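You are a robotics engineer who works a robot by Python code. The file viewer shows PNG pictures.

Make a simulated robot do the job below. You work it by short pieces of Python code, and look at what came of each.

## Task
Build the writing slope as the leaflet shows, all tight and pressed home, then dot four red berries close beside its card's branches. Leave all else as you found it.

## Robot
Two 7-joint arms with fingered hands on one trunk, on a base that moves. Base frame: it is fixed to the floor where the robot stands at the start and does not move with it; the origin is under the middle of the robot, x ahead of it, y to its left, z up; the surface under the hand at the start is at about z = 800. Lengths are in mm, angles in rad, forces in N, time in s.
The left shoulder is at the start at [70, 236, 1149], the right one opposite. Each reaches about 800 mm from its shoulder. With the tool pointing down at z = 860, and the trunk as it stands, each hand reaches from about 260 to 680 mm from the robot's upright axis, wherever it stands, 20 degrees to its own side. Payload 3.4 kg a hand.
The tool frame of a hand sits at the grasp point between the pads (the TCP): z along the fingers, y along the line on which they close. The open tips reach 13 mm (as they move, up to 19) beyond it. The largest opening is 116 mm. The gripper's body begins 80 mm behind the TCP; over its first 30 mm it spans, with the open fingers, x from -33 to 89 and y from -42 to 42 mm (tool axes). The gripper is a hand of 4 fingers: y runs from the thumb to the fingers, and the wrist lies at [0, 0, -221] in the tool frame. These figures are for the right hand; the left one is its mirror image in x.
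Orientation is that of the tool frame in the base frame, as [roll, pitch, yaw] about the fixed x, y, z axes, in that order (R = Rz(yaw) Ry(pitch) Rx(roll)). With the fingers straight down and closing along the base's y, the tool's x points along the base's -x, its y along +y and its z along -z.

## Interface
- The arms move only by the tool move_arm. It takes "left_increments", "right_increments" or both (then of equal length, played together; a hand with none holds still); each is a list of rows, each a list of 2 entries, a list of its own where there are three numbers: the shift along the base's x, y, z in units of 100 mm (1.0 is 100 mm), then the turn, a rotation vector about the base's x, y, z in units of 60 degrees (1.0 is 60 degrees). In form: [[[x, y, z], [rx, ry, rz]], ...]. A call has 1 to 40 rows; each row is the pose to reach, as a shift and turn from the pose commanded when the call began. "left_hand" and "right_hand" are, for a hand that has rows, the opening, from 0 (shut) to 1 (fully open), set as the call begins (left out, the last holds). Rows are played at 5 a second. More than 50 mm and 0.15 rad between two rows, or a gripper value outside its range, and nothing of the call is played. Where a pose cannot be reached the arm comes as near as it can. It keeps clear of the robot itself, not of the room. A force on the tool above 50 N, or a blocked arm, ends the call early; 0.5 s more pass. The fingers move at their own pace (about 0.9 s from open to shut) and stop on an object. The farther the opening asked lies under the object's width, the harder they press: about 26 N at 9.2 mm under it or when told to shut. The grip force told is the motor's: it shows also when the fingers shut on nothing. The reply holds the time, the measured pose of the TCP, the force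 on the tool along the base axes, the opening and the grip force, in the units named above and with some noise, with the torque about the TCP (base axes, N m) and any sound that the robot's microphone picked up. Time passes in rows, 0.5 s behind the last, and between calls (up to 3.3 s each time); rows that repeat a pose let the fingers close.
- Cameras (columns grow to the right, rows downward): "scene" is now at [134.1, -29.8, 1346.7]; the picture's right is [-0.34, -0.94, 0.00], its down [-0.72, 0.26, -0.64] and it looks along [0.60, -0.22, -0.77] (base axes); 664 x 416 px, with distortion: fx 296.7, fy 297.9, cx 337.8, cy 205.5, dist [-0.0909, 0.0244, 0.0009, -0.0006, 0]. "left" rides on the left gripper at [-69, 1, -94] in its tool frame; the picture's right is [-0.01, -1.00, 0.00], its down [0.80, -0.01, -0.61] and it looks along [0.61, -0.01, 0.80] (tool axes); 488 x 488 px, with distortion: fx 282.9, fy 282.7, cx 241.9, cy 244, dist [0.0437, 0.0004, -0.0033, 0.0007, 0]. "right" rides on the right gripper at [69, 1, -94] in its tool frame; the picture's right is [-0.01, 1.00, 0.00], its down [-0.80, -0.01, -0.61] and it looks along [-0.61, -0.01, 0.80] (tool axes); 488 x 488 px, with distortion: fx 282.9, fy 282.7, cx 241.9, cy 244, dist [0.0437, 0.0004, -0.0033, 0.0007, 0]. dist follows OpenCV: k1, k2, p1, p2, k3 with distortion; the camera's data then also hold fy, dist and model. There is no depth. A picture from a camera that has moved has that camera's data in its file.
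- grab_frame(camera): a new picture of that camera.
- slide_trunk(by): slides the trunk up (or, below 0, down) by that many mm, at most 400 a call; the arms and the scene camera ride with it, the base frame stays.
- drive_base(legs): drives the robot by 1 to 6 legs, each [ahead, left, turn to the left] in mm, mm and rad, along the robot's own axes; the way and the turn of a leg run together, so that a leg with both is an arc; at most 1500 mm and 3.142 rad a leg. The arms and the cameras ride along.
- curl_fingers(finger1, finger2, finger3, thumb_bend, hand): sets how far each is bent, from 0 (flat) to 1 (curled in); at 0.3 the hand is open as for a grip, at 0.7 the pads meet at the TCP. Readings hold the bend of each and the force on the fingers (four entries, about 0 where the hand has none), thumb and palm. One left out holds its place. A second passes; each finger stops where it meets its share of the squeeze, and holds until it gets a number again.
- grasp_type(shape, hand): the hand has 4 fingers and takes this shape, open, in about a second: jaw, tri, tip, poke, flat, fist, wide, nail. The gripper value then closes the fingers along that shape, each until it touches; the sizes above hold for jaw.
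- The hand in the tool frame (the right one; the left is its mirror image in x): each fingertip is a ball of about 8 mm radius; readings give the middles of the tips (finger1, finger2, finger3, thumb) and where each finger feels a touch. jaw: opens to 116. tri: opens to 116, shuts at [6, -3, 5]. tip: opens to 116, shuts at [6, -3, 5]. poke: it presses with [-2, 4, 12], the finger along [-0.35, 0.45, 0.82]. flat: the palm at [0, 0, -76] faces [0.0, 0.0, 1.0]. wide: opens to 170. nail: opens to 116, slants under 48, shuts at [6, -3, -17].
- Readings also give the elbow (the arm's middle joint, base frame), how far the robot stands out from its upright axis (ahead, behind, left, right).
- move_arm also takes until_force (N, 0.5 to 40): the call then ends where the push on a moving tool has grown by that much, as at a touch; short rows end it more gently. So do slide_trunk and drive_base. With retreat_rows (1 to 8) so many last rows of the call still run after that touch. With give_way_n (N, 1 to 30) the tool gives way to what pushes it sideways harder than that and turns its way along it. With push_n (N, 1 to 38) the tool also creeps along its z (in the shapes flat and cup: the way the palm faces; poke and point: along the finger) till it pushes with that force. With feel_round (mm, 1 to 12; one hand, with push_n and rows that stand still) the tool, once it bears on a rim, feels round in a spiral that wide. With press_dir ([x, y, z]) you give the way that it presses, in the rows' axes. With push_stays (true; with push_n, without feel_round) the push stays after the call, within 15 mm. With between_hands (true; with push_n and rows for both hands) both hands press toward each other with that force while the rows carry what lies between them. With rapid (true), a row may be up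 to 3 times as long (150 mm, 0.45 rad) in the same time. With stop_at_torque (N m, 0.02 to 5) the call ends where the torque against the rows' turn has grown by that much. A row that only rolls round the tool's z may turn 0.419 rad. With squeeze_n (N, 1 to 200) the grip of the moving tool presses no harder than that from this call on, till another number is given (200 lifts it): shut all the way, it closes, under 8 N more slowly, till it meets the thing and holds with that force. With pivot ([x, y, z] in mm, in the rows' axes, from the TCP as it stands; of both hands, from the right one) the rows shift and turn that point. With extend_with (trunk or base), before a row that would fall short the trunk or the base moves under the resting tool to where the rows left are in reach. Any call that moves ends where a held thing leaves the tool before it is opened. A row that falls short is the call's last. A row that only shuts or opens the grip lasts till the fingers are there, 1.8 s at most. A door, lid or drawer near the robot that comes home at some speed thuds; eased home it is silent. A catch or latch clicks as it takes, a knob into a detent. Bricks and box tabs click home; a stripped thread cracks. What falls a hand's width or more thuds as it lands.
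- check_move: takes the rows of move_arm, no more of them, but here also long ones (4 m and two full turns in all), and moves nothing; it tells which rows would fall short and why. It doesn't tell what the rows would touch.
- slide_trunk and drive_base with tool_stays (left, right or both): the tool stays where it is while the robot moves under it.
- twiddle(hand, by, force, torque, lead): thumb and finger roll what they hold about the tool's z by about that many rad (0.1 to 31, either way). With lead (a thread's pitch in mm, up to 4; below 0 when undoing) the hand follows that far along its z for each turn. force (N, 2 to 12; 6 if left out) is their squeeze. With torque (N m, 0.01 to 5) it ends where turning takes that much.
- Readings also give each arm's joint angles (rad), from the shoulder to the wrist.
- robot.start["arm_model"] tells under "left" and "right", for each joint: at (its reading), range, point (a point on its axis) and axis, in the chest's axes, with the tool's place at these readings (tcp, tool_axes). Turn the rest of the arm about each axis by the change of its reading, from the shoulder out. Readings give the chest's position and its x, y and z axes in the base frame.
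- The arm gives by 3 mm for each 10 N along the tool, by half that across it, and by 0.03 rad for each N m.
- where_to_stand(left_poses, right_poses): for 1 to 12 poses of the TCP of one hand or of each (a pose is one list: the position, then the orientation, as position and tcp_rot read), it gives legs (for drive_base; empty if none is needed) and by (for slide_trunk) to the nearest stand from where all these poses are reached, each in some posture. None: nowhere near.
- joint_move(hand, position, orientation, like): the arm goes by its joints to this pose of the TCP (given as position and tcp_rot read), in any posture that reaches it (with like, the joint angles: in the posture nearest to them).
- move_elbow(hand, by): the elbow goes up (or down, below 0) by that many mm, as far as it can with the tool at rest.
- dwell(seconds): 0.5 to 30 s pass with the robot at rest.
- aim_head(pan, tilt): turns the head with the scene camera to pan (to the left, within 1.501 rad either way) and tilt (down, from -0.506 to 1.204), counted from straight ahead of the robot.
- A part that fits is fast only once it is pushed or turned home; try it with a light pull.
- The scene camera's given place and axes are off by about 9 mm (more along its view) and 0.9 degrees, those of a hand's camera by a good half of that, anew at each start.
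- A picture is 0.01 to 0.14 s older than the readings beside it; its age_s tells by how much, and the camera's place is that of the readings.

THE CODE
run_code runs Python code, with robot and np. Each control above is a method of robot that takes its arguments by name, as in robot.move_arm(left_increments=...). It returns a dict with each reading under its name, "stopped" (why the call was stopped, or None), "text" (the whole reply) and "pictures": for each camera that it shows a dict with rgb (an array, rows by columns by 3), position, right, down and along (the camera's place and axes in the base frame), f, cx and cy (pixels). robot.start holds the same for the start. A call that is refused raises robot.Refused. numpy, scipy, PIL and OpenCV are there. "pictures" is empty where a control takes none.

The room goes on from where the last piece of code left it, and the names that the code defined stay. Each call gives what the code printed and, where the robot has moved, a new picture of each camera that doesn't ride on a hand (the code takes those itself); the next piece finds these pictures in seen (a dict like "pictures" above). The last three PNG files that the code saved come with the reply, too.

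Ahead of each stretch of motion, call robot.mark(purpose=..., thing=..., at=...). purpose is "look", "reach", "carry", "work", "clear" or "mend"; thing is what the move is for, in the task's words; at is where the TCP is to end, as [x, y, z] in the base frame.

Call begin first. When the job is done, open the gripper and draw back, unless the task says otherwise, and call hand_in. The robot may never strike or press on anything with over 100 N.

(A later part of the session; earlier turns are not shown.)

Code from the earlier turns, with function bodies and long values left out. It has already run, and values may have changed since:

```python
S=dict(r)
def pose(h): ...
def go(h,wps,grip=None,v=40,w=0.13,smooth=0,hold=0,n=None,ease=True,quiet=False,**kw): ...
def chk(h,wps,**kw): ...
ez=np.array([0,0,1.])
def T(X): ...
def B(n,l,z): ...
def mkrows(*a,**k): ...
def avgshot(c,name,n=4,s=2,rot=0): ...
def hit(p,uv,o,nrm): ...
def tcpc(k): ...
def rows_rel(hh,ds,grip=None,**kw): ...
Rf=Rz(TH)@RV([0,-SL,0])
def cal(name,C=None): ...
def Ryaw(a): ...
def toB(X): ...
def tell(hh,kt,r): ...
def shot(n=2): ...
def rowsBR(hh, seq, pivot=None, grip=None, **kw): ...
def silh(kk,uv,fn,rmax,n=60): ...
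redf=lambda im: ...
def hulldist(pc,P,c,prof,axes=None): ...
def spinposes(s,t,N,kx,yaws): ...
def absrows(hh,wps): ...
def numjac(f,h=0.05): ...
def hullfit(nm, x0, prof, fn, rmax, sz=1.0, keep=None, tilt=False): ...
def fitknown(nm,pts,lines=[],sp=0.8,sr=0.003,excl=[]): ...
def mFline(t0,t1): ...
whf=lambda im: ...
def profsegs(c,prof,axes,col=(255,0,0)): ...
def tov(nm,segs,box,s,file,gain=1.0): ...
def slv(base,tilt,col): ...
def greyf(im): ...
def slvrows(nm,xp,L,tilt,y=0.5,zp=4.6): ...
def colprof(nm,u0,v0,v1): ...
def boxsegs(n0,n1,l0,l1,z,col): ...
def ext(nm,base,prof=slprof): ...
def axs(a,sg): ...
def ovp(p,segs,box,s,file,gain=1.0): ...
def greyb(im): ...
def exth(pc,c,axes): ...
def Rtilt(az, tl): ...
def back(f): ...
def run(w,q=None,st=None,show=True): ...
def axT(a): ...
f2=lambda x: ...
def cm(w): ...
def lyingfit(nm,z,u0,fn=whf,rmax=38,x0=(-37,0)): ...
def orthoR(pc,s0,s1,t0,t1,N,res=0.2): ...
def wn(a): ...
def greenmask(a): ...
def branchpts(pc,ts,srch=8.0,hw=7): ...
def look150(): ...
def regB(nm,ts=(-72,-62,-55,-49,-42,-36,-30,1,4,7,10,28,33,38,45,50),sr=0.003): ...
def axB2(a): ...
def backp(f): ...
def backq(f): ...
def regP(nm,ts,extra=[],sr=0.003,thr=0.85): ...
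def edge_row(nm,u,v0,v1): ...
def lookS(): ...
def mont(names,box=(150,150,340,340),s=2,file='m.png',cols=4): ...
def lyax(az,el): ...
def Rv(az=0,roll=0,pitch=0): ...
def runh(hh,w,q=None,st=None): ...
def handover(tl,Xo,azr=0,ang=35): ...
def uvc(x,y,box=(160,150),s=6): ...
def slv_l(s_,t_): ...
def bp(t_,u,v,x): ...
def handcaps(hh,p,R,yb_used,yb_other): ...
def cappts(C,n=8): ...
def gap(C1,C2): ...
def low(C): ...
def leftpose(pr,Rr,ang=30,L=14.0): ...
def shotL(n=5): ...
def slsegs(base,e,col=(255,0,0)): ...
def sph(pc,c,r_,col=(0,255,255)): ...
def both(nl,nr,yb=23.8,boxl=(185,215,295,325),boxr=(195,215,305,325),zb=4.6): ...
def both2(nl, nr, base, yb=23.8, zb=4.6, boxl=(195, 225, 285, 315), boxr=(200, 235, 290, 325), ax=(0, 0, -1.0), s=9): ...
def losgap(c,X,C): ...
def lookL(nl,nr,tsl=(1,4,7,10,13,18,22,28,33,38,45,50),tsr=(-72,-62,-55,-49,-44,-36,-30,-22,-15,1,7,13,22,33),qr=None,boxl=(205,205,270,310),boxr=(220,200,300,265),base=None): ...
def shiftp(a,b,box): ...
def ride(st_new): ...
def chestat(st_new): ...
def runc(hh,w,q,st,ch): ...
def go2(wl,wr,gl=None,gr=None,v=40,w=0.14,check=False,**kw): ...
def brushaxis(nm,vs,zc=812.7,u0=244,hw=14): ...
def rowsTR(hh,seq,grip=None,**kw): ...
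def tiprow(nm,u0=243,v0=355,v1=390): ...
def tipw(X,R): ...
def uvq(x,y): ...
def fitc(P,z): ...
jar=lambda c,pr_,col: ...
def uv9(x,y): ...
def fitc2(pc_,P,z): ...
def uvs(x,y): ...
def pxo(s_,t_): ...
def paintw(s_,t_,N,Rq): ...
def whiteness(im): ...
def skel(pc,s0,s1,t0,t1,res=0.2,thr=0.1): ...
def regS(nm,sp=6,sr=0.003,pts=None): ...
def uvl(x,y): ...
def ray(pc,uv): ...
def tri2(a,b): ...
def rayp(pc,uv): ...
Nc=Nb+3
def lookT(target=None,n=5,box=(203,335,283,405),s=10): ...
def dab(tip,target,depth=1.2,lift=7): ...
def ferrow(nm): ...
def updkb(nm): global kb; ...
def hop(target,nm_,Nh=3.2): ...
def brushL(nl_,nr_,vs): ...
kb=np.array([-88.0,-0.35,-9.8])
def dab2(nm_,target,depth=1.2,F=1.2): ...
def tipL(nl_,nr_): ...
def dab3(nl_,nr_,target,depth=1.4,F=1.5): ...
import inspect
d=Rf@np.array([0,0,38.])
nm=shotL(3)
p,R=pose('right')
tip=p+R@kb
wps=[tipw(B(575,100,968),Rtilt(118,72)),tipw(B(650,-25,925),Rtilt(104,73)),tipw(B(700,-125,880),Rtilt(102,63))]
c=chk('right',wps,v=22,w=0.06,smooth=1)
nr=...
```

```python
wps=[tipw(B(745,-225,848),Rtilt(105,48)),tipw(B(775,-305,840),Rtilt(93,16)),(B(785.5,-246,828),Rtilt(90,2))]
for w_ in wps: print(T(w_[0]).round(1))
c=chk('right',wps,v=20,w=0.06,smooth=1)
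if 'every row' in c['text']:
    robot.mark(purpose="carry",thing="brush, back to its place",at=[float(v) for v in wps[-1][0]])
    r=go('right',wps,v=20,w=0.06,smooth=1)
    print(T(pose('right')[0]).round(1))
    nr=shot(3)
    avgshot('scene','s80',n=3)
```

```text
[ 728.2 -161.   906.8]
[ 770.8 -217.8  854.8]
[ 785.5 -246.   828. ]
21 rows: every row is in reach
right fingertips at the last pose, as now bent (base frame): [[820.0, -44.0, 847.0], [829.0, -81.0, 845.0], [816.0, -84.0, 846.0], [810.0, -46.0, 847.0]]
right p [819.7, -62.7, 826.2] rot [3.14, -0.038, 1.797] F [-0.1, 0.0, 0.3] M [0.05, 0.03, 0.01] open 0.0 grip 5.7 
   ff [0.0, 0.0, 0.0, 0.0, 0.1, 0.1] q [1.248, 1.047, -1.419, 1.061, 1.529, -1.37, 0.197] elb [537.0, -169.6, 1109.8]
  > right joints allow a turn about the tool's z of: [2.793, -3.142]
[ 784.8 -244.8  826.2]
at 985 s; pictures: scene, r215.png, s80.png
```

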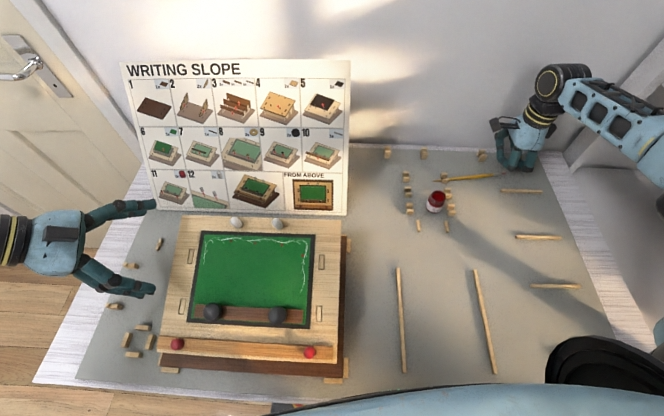

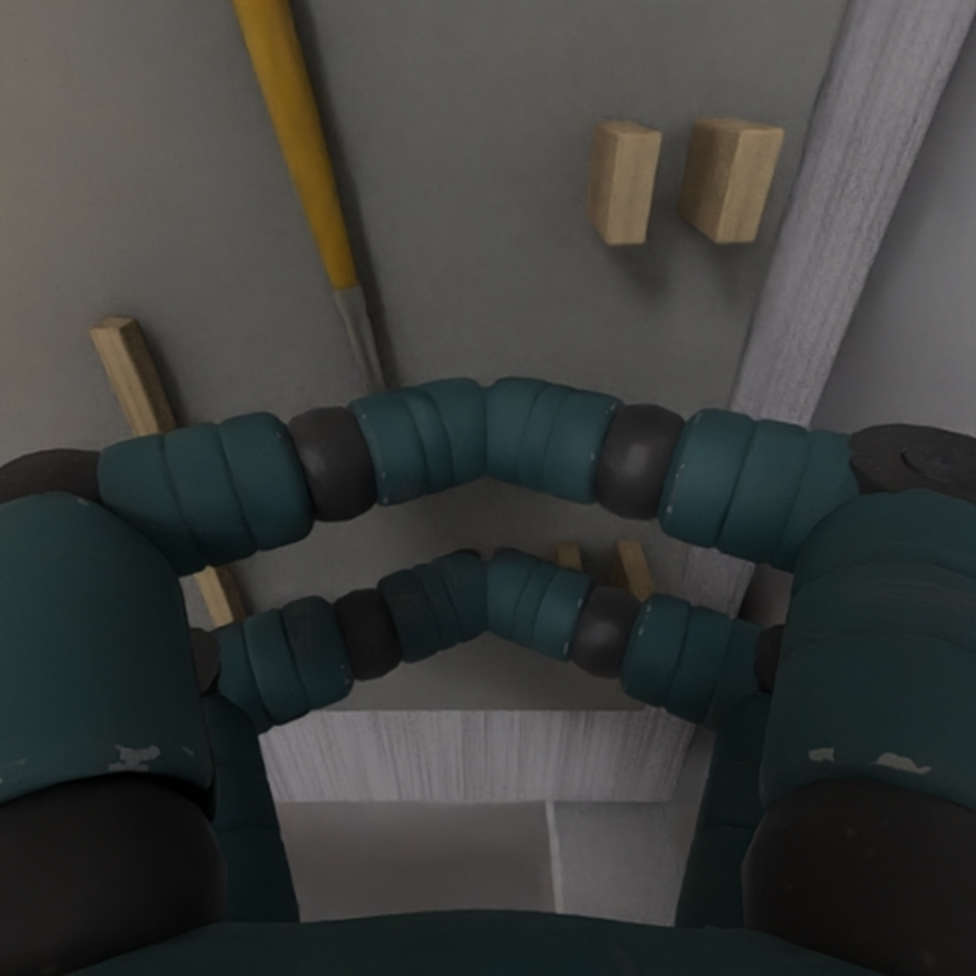

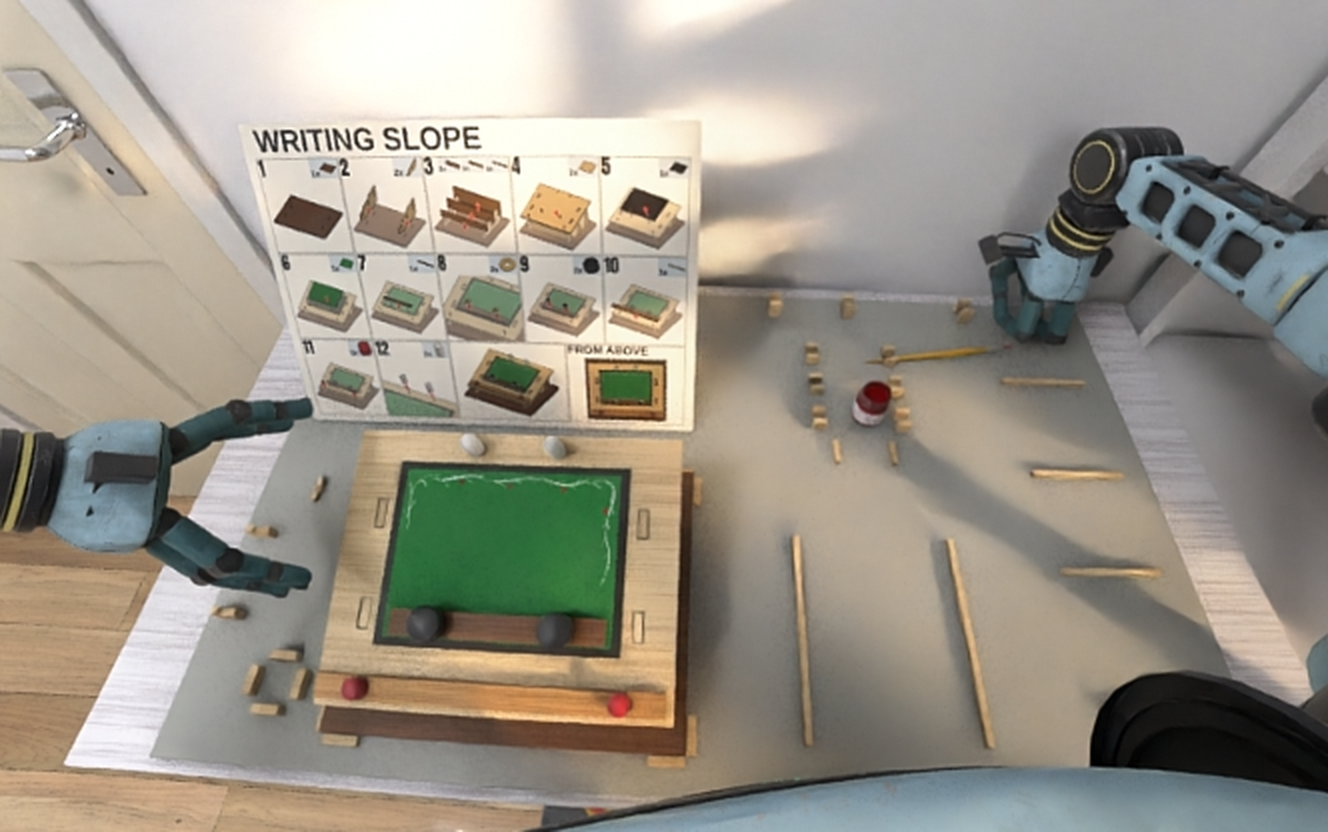

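```python
ps=cal('s80'); pr=cal('r215')
avgshot('scene','s81',n=10)
ps=cal('s81')
a=ovp(ps,[],(395,140,525,225),9,'a.png',1.1)
b=ovp(pr,[],(40,0,400,300),3,'b.png',1.8)
z0=np.array([0,0,799.5+3.5])
for uv in [(434,181.5),(503,172.5)]:
    print(uv,T(hit(ps,uv,z0,ez)).round(1))
for uv in [(131,0),(152,70),(173,144),(188,192)]:
    print(uv,T(hit(pr,uv,z0,ez)).round(1))
```

```text
(434, 181.5) [739.2 -72.  803. ]
(503, 172.5) [ 774.2 -249.7  803. ]
(131, 0) [ 748.5 -176.4  803. ]
(152, 70) [ 751.3 -194.4  803. ]
(173, 144) [ 754.7 -219.6  803. ]
(188, 192) [ 758.2 -240.9  803. ]
at 985 s; pictures: s81.png, a.png, b.png
```

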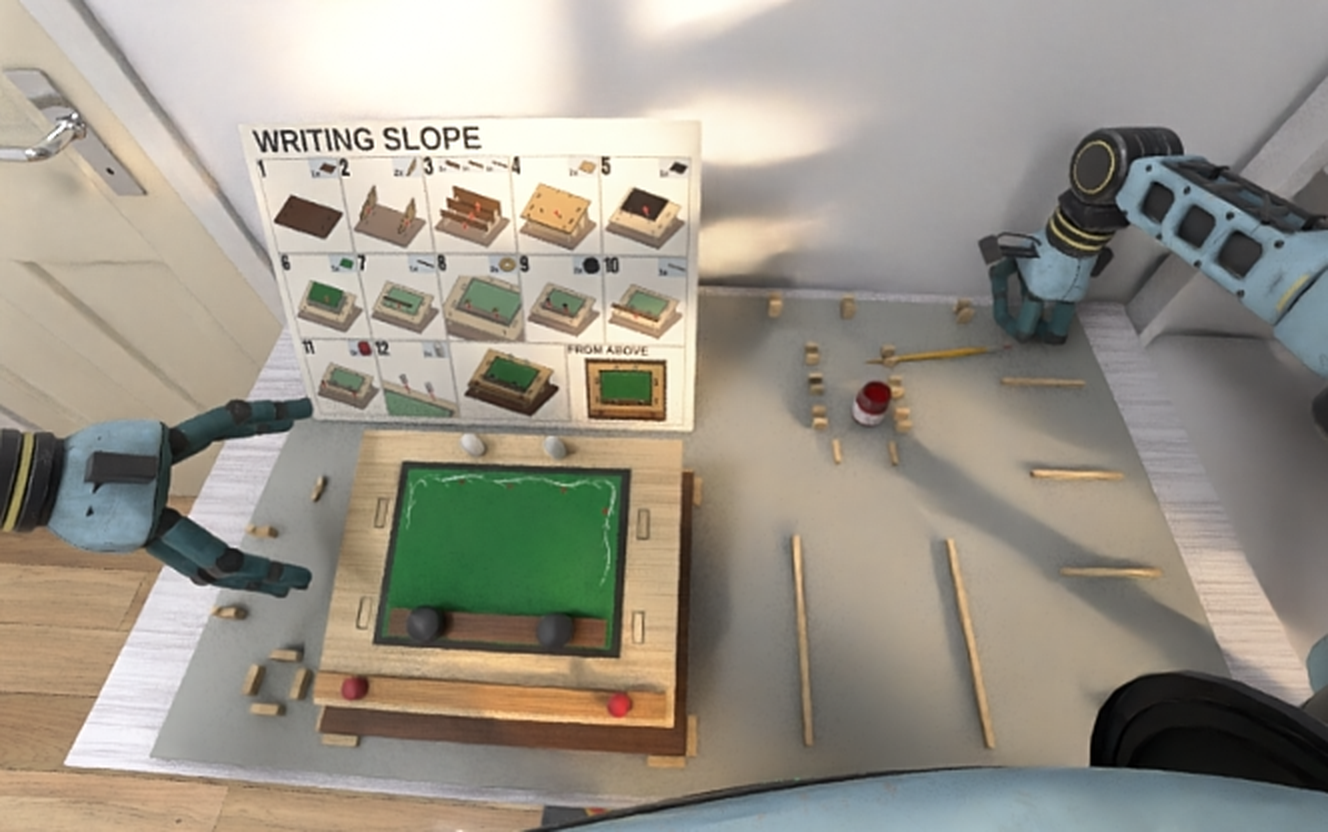

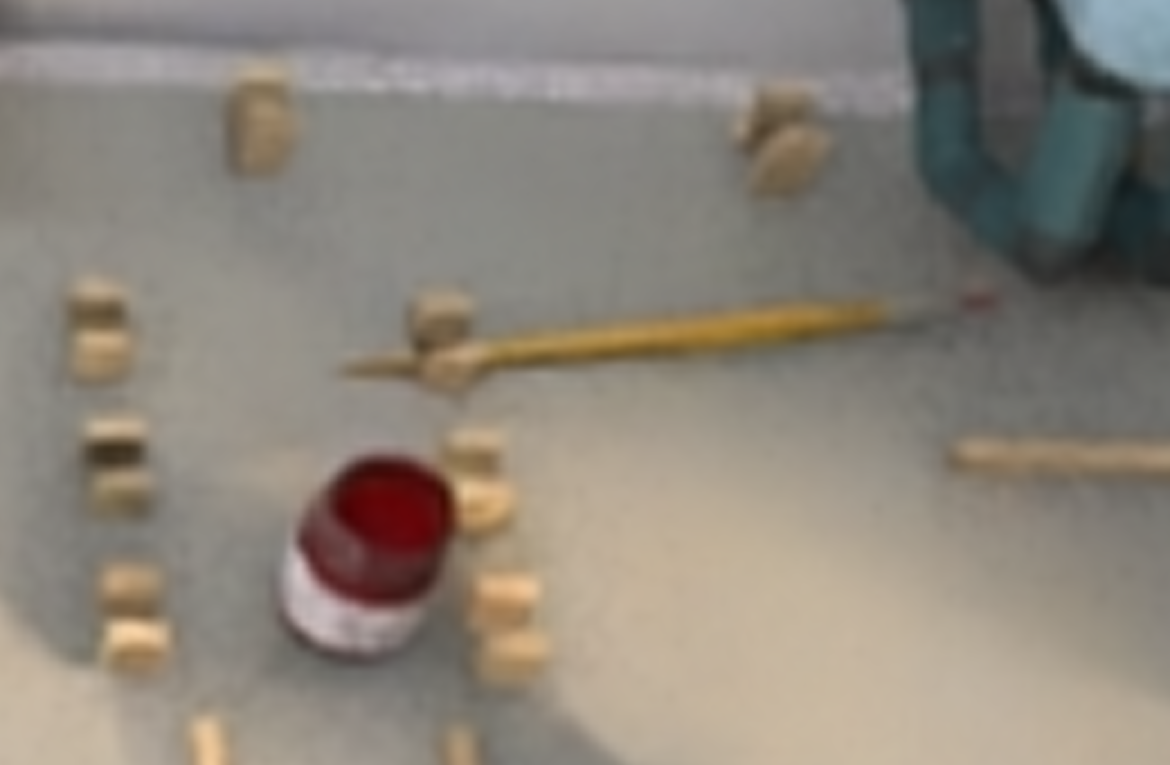

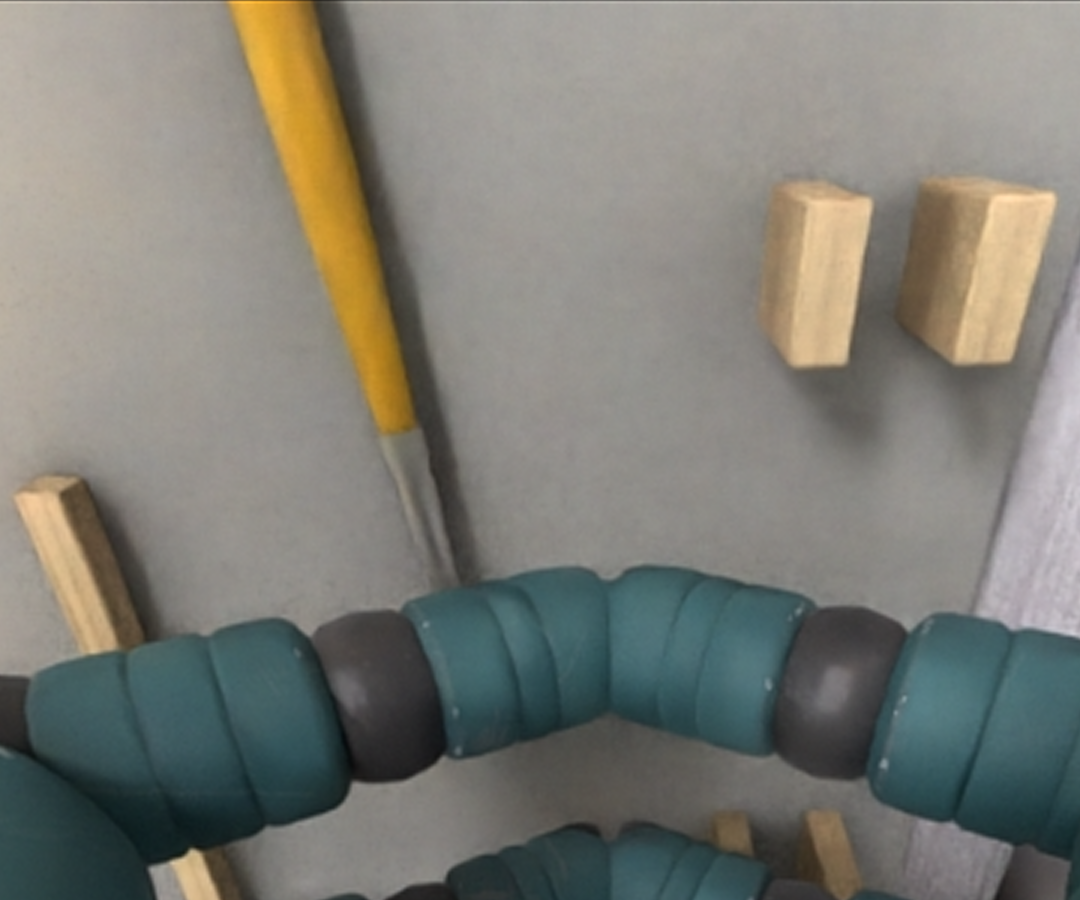

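```python
Rb=Ryaw(98.5)
wps=[(B(770,-215,841),Ryaw(93)),(B(748,-168,836),Ryaw(98)),(B(746.3,-162.6,822),Rb)]
c=chk('right',wps,v=25,w=0.08,smooth=1)
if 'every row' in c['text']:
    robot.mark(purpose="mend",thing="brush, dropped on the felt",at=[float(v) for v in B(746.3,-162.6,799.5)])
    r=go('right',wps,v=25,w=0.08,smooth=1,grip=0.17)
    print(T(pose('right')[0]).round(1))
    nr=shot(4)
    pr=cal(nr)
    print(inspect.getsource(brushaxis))
```

```text
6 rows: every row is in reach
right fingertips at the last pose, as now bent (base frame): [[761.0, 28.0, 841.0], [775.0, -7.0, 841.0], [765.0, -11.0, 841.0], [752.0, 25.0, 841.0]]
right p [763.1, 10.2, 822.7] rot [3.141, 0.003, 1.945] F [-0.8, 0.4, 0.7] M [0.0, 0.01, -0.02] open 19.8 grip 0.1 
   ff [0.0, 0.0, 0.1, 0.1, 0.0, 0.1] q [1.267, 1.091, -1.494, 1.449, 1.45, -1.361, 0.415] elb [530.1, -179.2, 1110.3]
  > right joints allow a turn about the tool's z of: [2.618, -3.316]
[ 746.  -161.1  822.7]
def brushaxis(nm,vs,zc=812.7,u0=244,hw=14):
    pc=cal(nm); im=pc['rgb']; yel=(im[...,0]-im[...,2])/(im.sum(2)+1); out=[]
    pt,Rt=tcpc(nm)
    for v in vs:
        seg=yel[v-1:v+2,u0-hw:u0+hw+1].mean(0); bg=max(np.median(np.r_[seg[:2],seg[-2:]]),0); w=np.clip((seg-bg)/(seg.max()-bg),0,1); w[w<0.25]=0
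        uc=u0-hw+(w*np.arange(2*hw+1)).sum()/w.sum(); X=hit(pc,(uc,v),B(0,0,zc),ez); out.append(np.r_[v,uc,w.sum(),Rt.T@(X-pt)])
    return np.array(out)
at 987 s; pictures: scene, r216.png
```

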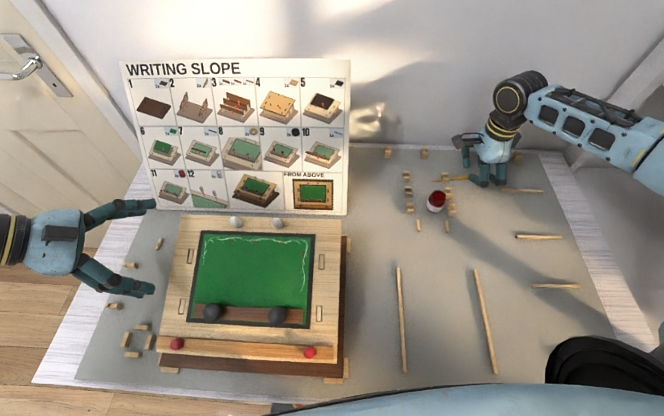

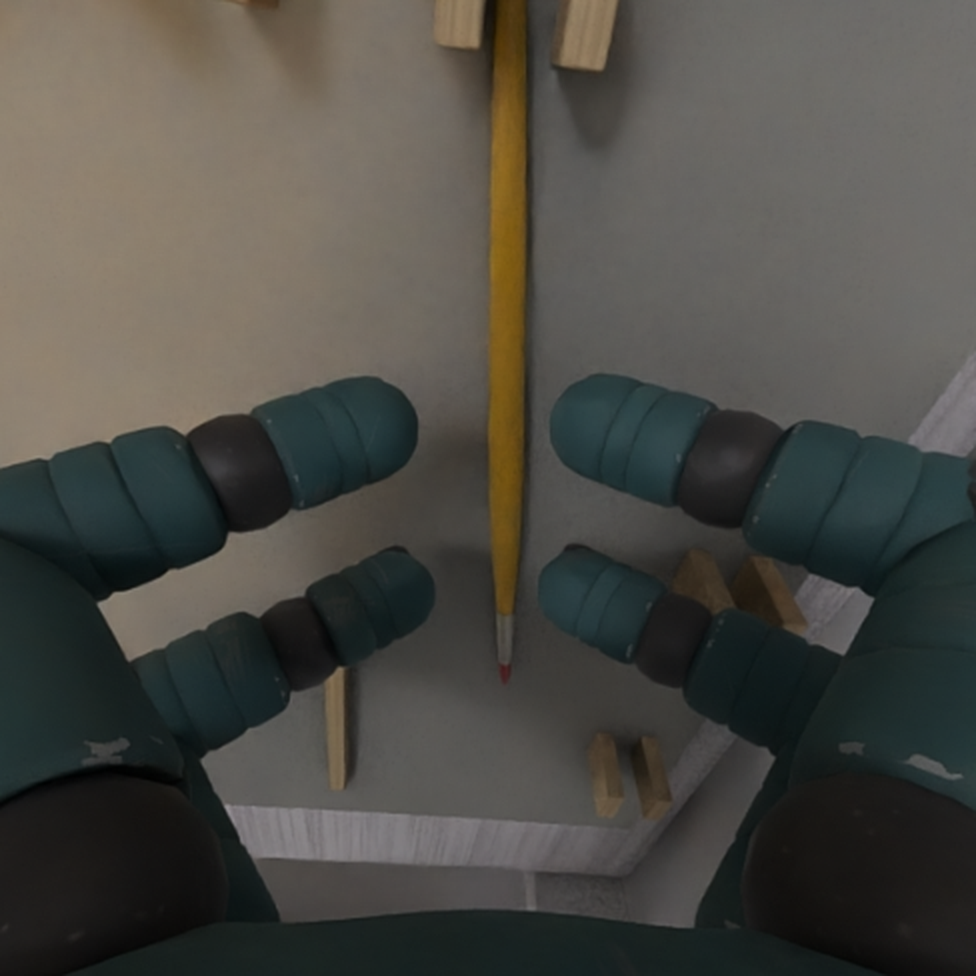

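```python
o=brushaxis('r216',[10,40,80,120,160,200,240,270],u0=254,hw=14)
print(o.round(1))
pr=cal('r216'); pt,Rt=tcpc('r216')
for uv in [(252.5,342),(252.5,307)]:
    X=hit(pr,uv,B(0,0,812.7),ez); print(uv,T(X).round(1),(Rt.T@(X-pt)).round(1))
print('tcpc',T(pt).round(1),'pose',T(pose('right')[0]).round(1))
k=np.polyfit(o[:,3],o[:,4],1); print(k,np.degrees(k[0]))
for uv in [(228,23),(290,34)]:
    X=hit(pr,uv,B(0,0,824),ez); print('block',uv,T(X).round(1),(Rt.T@(X-pt)).round(1))
```

```text
[[ 10.  253.6  13.3  65.6   3.6  10. ]
 [ 40.  254.4  14.9  59.3   4.   10. ]
 [ 80.  254.4  16.7  49.5   4.2  10.1]
 [120.  253.8  15.8  38.    4.3  10.1]
 [160.  253.2  16.3  24.3   4.3  10.2]
 [200.  252.8  16.3   7.7   4.4  10.3]
 [240.  252.9  15.4 -12.7   4.8  10.4]
 [270.  252.3  12.9 -31.2   4.8  10.4]]
(252.5, 342) [ 764.4 -251.   812.7] [-92.3   5.8  10.7]
(252.5, 307) [ 759.1 -218.2  812.7] [-59.    5.3  10.6]
tcpc [ 745.2 -160.5  823. ] pose [ 746.  -161.1  822.7]
[-0.011  4.577] -0.6301715794900457
block (228, 23) [733.  -98.5 824. ] [63.1 -3.1 -1.3]
block (290, 34) [748.8 -98.5 824. ] [60.8 12.6 -1.3]
at 987 s; pictures: none, as the robot has not moved
```

```python
robot.mark(purpose="mend",thing="brush, pinch it up again",at=[float(v) for v in B(750.8,-163.5,799.5)])
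rz=np.radians(-0.6)
r=rowsTR('right',[(-1.5,2.3,3,0,0,rz/2),(-3,4.4,8,0,0,rz),(-3,4.5,13,0,0,rz),(-3,4.5,17,0,0,rz),(-3,4.5,20,0,0,rz),(-3,4.5,22,0,0,rz),(-3,4.5,24,0,0,rz),(-3,4.5,26,0,0,rz)],until_force=2.5)
nr=shot(3)
o=brushaxis(nr,[20,60,120,180,240],u0=244,hw=18); print(o.round(1))
```

```text
STOPPED: stopped in row 8 (right hand): the force on the tool changed by as much as was asked; the commanded pose now lies on the row's line, as far along as the tool got
right p [768.5, 8.1, 802.2] rot [-3.141, 0.002, 1.953] F [0.2, -0.4, 0.3] M [-0.03, 0.03, 0.03] open 19.9 grip 0.2 
   ff [0.0, 0.0, 0.0, 0.0, 0.0, 0.0] q [1.227, 1.056, -1.497, 1.382, 1.443, -1.316, 0.379] elb [536.9, -171.1, 1102.9]
  > right joints allow a turn about the tool's z of: [2.618, -3.316]
  > stopped in row 8 (right hand): the force on the tool changed by as much as was asked; the commanded pose now lies on the row's line, as far along as the tool got
   T [ 750.8 -164.3  802.2] stopped in row 8 (right hand): the force on the tool changed by as much as was asked; the commanded pose now lies on the row's line, as far along as the tool got
[[ 20.  241.3  18.5  63.7   0.3 -13.1]
 [ 60.  241.4  21.2  56.7   0.2 -13. ]
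 [120.  242.2  21.2  43.9   0.3 -13. ]
 [180.  242.3  20.6  27.1   0.3 -12.9]
 [240.  242.9  19.7   4.7   0.3 -12.8]]
at 989 s; pictures: scene, r217.png
```

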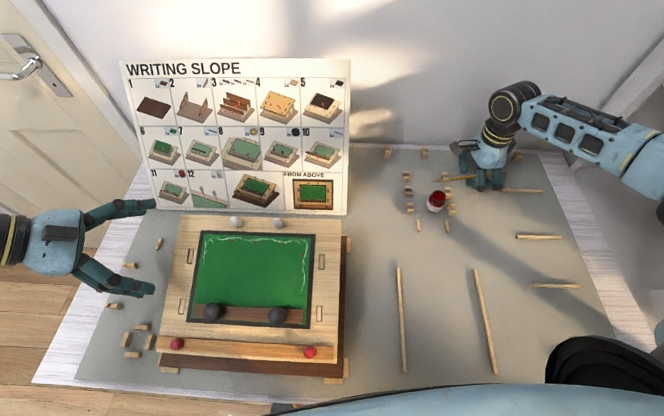

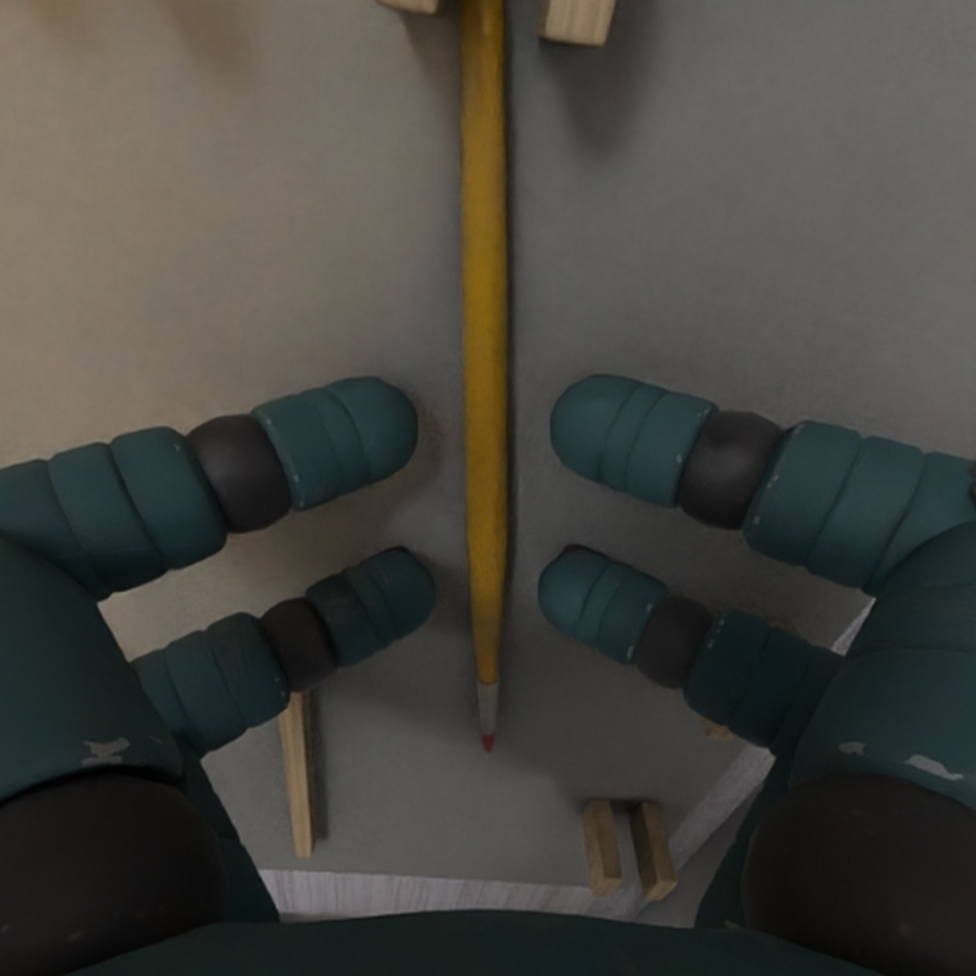

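```python
r=rowsTR('right',[(0,0,1.5),(0,0,2.5),(0,0,2.5),(0,0,2.5)],push_n=3)
r=rowsTR('right',[(0,0,0)]*6,grip=0,push_n=3,squeeze_n=6)
ff=S['right_finger forces']; print(ff,S['right_opening'])
if min(ff[:4])>0.5:
    robot.mark(purpose="carry",thing="brush, back to its place",at=[float(v) for v in B(785.9,-246,799.5)])
    r=rowsTR('right',[(0,0,-3),(0,0,-9),(0,0,-17),(0,0,-25),(0,0,-31)])
nr=shot(3)
```

```text
right p [768.4, 7.8, 802.0] rot [3.141, 0.0, 1.953] F [0.2, 1.2, 5.3] M [0.03, 0.06, 0.01] open 19.7 grip 0.0 
   ff [1.6, 0.2, 0.6, 0.0, 2.3, 0.1] q [1.223, 1.056, -1.496, 1.379, 1.443, -1.312, 0.374] elb [536.9, -171.1, 1102.9]
  > left_mean force: [-0.07, 0.14, -0.1]
  > right_mean force: [0.12, -0.37, 5.2]
  > right_touch: [[18.6, 16.1, -8.1], -, [-18.5, -16.3, -7.5], [16.7, -14.7, -8.8]]
  > right joints allow a turn about the tool's z of: [2.618, -3.316]
   T [ 750.6 -164.6  802. ] None
right p [768.4, 7.8, 802.4] rot [-3.141, 0.004, 1.953] F [0.3, 1.3, 4.2] M [-0.04, -0.01, -0.01] open 0.7 grip 5.2 
   ff [1.5, 3.8, 2.8, 0.0, 1.4, 0.1] q [1.225, 1.056, -1.496, 1.382, 1.442, -1.316, 0.377] elb [536.9, -171.1, 1102.9]
  > left_mean force: [0.0, -0.09, -0.1]
  > right_mean force: [-0.01, 0.21, 3.82]
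  > right_touch: [[17.0, 1.9, -12.9], [-18.3, 2.0, -14.2], [-18.0, -3.1, -14.6], [16.5, -1.4, -11.8]]
  > right joints allow a turn about the tool's z of: [2.618, -3.316]
   T [ 750.6 -164.6  802.4] None
[1.5, 3.8, 2.8, 0.0, 1.4, 0.1] 0.7
at 992 s; pictures: scene, r218.png
```

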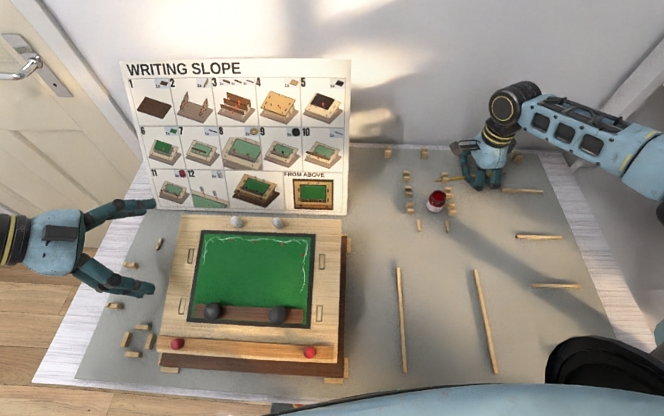

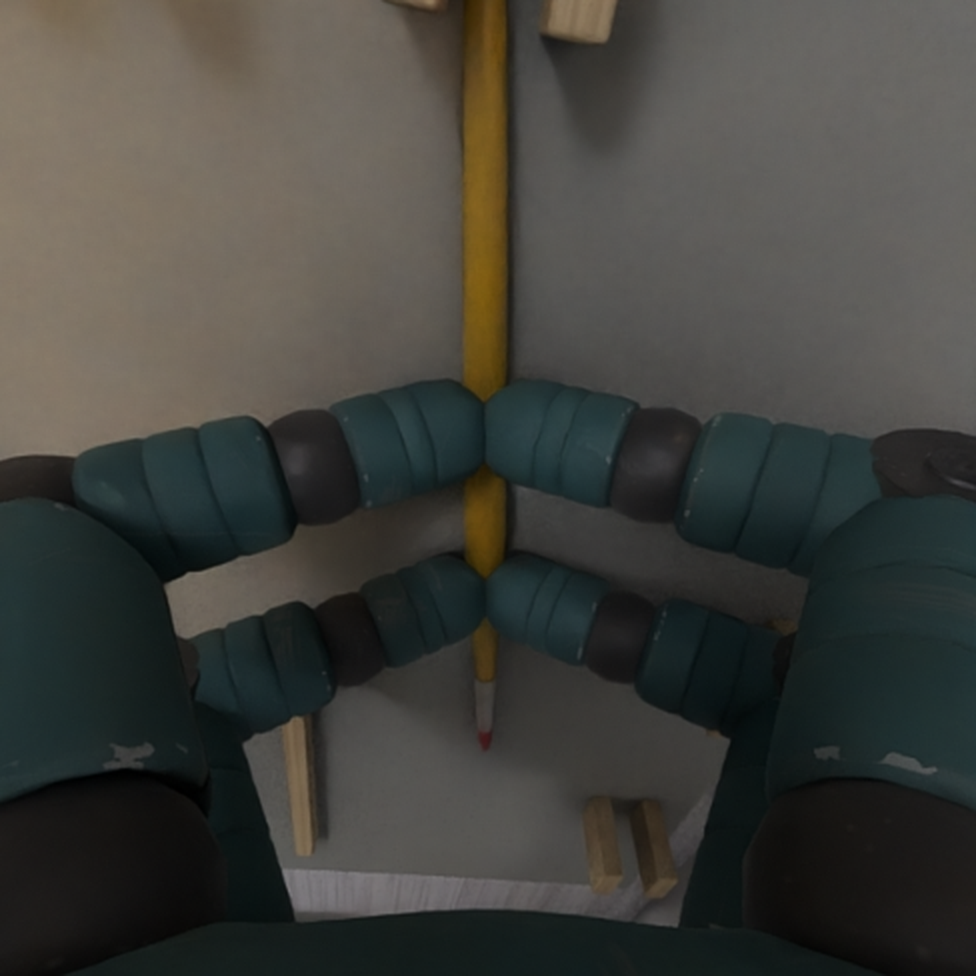

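```python
robot.mark(purpose="carry",thing="brush, back to its place",at=[float(v) for v in B(785.5,-246,802)])
r=rowsTR('right',[(0,0,-3),(0,0,-9),(0,0,-17),(0,0,-24)])
ff=S['right_finger forces']; print(ff)
nr=shot(2)
if min(ff[0],ff[1],ff[2],ff[4])>0.4:
    wps=[(B(762,-195,829),Ryaw(96)),(B(784,-243,826),Ryaw(90)),(B(785.5,-246,812),Ryaw(90))]
    c=chk('right',wps,v=18,w=0.06,smooth=1)
    if 'every row' in c['text']:
        r=go('right',wps,v=18,w=0.06,smooth=1)
        print(T(pose('right')[0]).round(1))
        nr=shot(2)
```

```text
right p [768.1, 7.8, 823.4] rot [-3.141, 0.002, 1.953] F [0.6, 0.1, 0.7] M [0.0, 0.01, 0.0] open 0.1 grip 5.8 
   ff [2.5, 3.1, 2.7, 0.0, 3.0, 0.0] q [1.255, 1.082, -1.475, 1.421, 1.449, -1.367, 0.386] elb [532.0, -180.4, 1110.3]
  > right_touch: [[16.2, 2.5, -10.4], [-14.9, 3.9, -10.5], [-17.9, -3.6, -9.2], [16.3, -3.2, -10.6]]
  > right joints allow a turn about the tool's z of: [2.618, -3.316]
   T [ 750.3 -164.5  823.4] None
[2.5, 3.1, 2.7, 0.0, 3.0, 0.0]
7 rows: every row is in reach
right fingertips at the last pose, as now bent (base frame): [[823.0, -44.0, 831.0], [831.0, -81.0, 830.0], [818.0, -84.0, 830.0], [810.0, -47.0, 831.0]]
right p [819.7, -65.5, 811.3] rot [3.142, -0.002, 1.804] F [0.0, 0.9, 0.8] M [0.01, 0.01, -0.02] open 0.1 grip 5.9 
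   ff [2.6, 3.0, 2.6, 0.1, 3.0, 0.0] q [1.223, 1.023, -1.424, 1.044, 1.494, -1.349, 0.208] elb [539.9, -163.8, 1101.4]
  > right_touch: [[17.2, 3.3, -10.9], [-15.0, 3.2, -10.8], [-16.9, -4.7, -9.3], [16.1, -3.4, -10.9]]
  > right joints allow a turn about the tool's z of: [2.793, -3.142]
[ 784.2 -247.5  811.3]
at 995 s; pictures: scene, r219.png, r220.png
```

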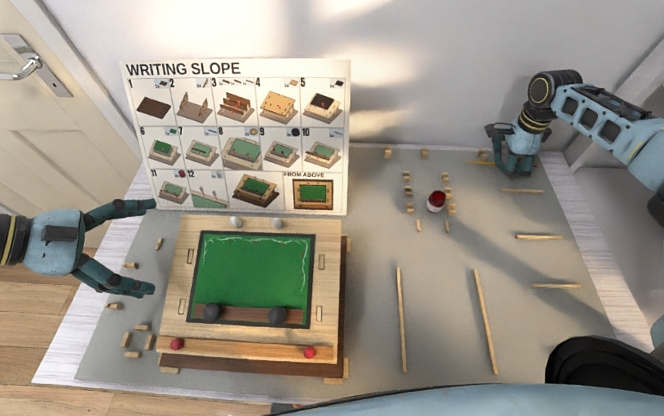

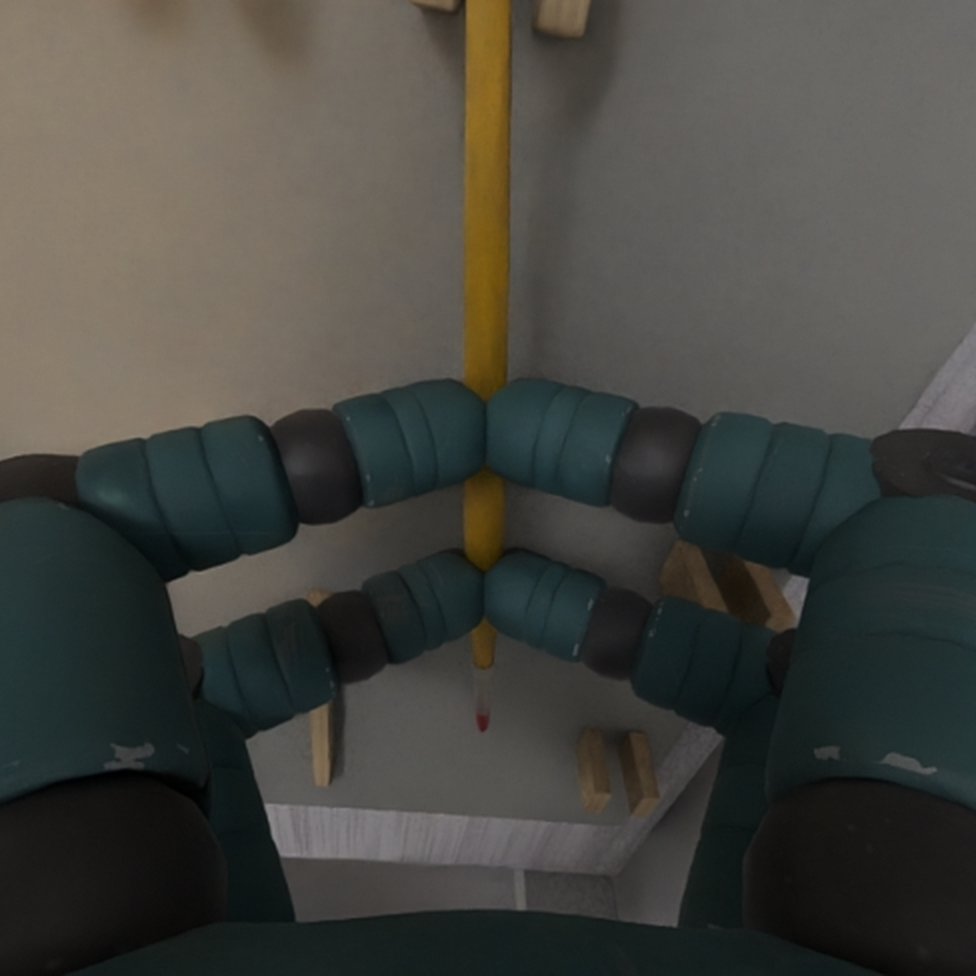

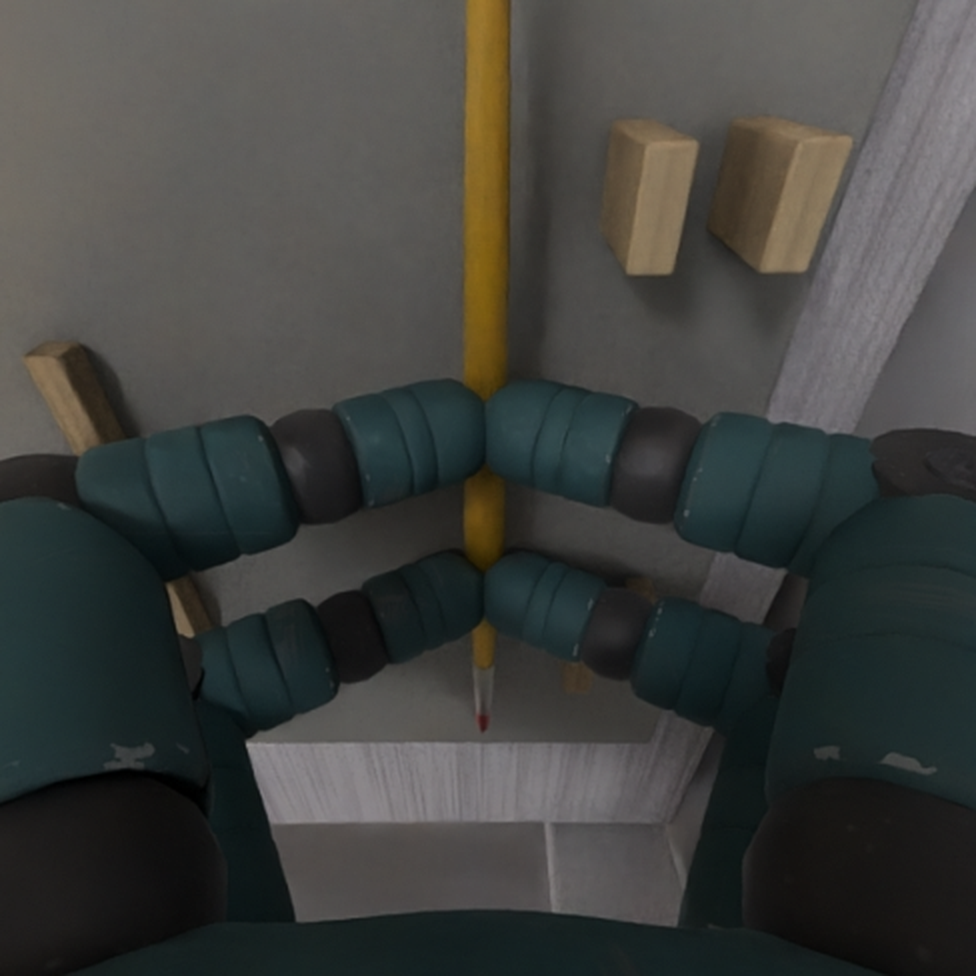

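```python
r=rows_rel('right',[(0.3,0.5,-3),(0.5,1,-5.5),(0.5,1,-7.5),(0.5,1,-9),(0.5,1,-10.5),(0.5,1,-12)],until_force=1.5)
p,R=pose('right')
robot.mark(purpose="clear",thing="brush",at=[float(v) for v in p+np.array([0,0,45])])
r=rows_rel('right',[(0,0,0)]*3,grip=0.16)
nr=shot(2)
r=rows_rel('right',[(0,0,4),(0,0,14),(0,0,30),(0,0,45)])
nr=shot(3)
```

```text
STOPPED: stopped in row 6 (right hand): the force on the tool changed by as much as was asked; the commanded pose now lies on the row's line, as far along as the tool got
right p [821.6, -62.9, 803.1] rot [3.14, 0.0, 1.804] F [0.2, -0.8, -0.3] M [-0.01, 0.01, 0.01] open 0.1 grip 5.8 
   ff [1.6, 4.5, 4.4, 0.0, 1.8, 0.1] q [1.21, 1.005, -1.422, 1.021, 1.491, -1.333, 0.202] elb [536.9, -165.1, 1098.0]
  > right_touch: [[16.7, 3.7, -10.1], [-16.0, 3.4, -10.0], [-16.9, -4.1, -11.1], [14.9, -3.6, -10.5]]
  > right joints allow a turn about the tool's z of: [2.793, -3.142]
  > stopped in row 6 (right hand): the force on the tool changed by as much as was asked; the commanded pose now lies on the row's line, as far along as the tool got
   T [ 786.6 -245.4  803.1] F(T) [ 0.  -0.8 -0.3] M(T) [-0.01  0.01  0.01]
right p [821.5, -63.0, 803.4] rot [3.14, 0.0, 1.804] F [0.1, -0.9, -1.7] M [0.02, 0.02, -0.03] open 18.4 grip 0.1 
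   ff [0.0, 0.0, 0.0, 0.0, 0.1, 0.0] q [1.21, 1.005, -1.422, 1.021, 1.491, -1.333, 0.202] elb [536.9, -165.1, 1098.0]
  > left_mean force: [-0.2, 0.13, -0.07]
  > right_mean force: [0.02, 0.13, 0.3]
  > right joints allow a turn about the tool's z of: [2.793, -3.142]
   T [ 786.5 -245.5  803.4] F(T) [-0.1 -0.9 -1.7] M(T) [ 0.02  0.02 -0.03]
right p [821.1, -61.8, 848.0] rot [3.139, 0.0, 1.803] F [-0.4, -0.6, -0.3] M [0.0, -0.02, 0.02] open 17.7 grip 0.0 
   ff [0.0, 0.1, 0.1, 0.1, 0.1, 0.1] q [1.276, 1.054, -1.389, 1.103, 1.477, -1.436, 0.234] elb [535.1, -171.0, 1110.2]
  > right joints allow a turn about the tool's z of: [2.793, -3.142]
   T [ 786.4 -244.2  848. ] F(T) [-0.5 -0.5 -0.3] M(T) [-0.   -0.02  0.02]
at 1000 s; pictures: scene, r221.png, r222.png
```

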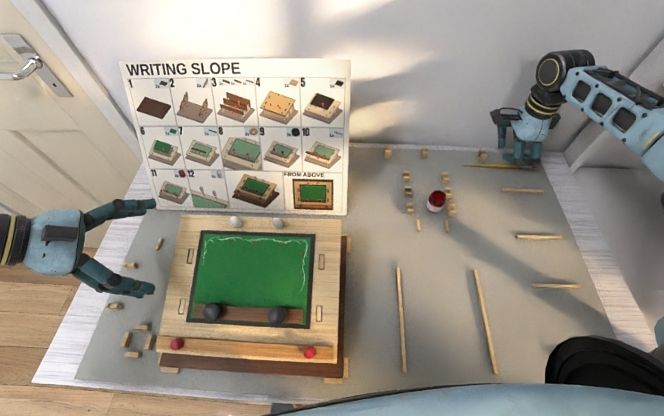

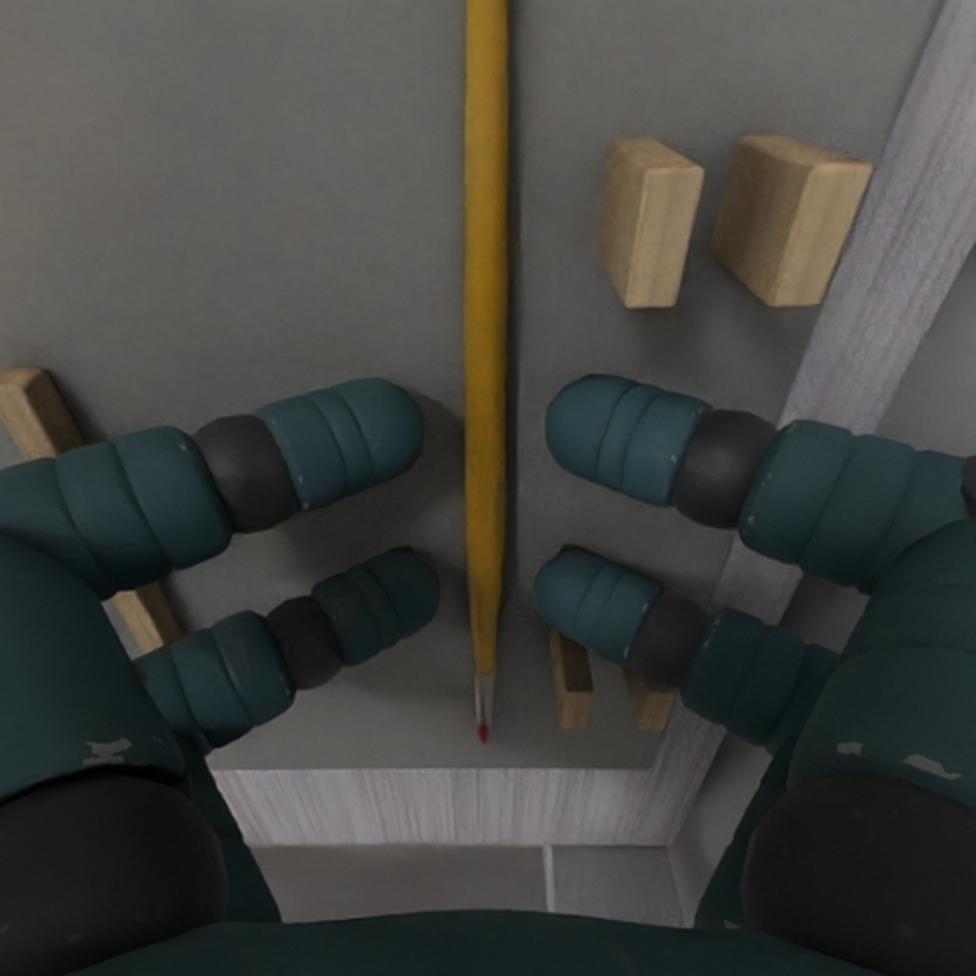

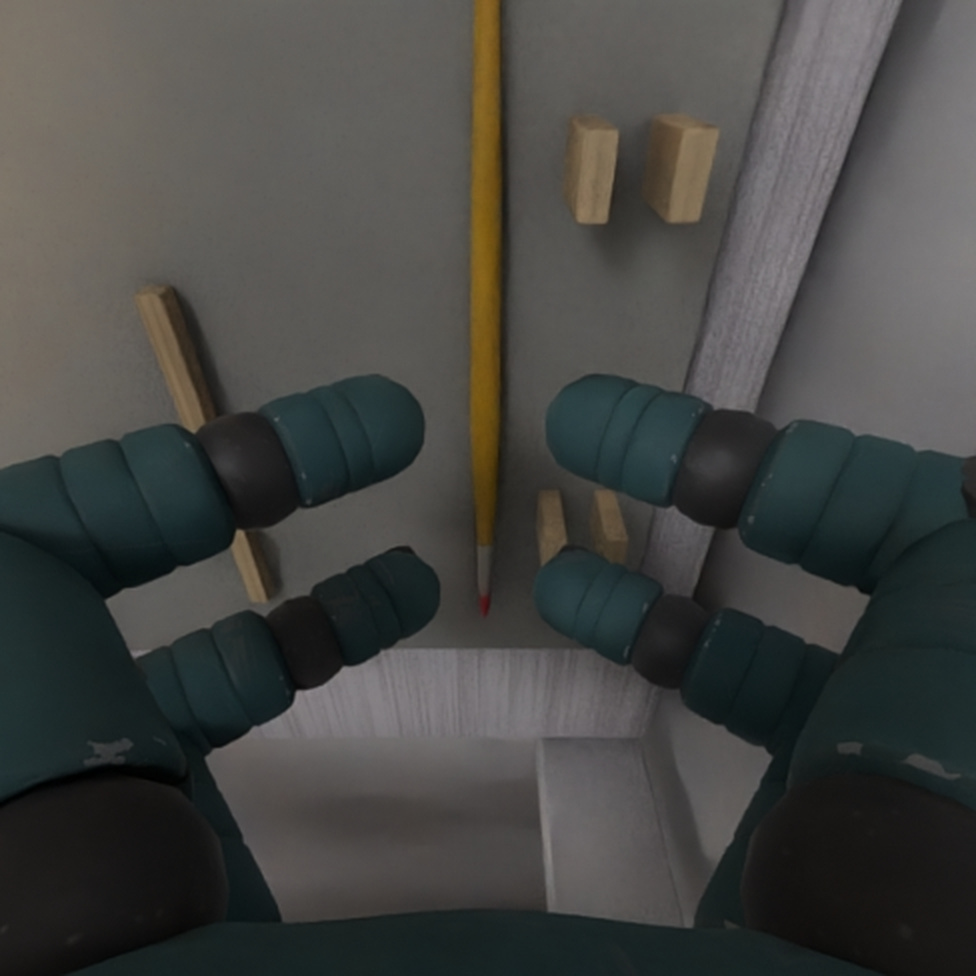

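```python
pl,Rl=pose('left'); pr_,Rr=pose('right')
print(T(pl).round(),T(Rl[:,2]).round(2),T(Rl[:,0]).round(2),T(pr_).round())
wl=[(pl+B(-40,45,75),Rl)]
wr=[(B(745,-228,900),Rr),(B(640,-170,960),Rr)]
c1=chk('left',wl,v=20); c2=chk('right',wr,v=30,smooth=1)
print(T(np.array(S['left_elbow'])).round(),T(np.array(S['right_elbow'])).round())
```

```text
[483. 450. 947.] [ 0.32 -0.57 -0.76] [ 0.02 -0.79  0.61] [ 786. -244.  848.]
6 rows: every row is in reach
left fingertips at the last pose, as now bent (base frame): [[262.0, 565.0, 991.0], [269.0, 535.0, 1014.0], [385.0, 590.0, 1047.0], [377.0, 620.0, 1025.0]]
8 rows: every row is in reach
right fingertips at the last pose, as now bent (base frame): [[674.0, -1.0, 978.0], [682.0, -38.0, 978.0], [649.0, -46.0, 978.0], [640.0, -9.0, 978.0]]
[ 115.  626. 1172.] [ 483. -287. 1110.]
at 1000 s; pictures: scene
```

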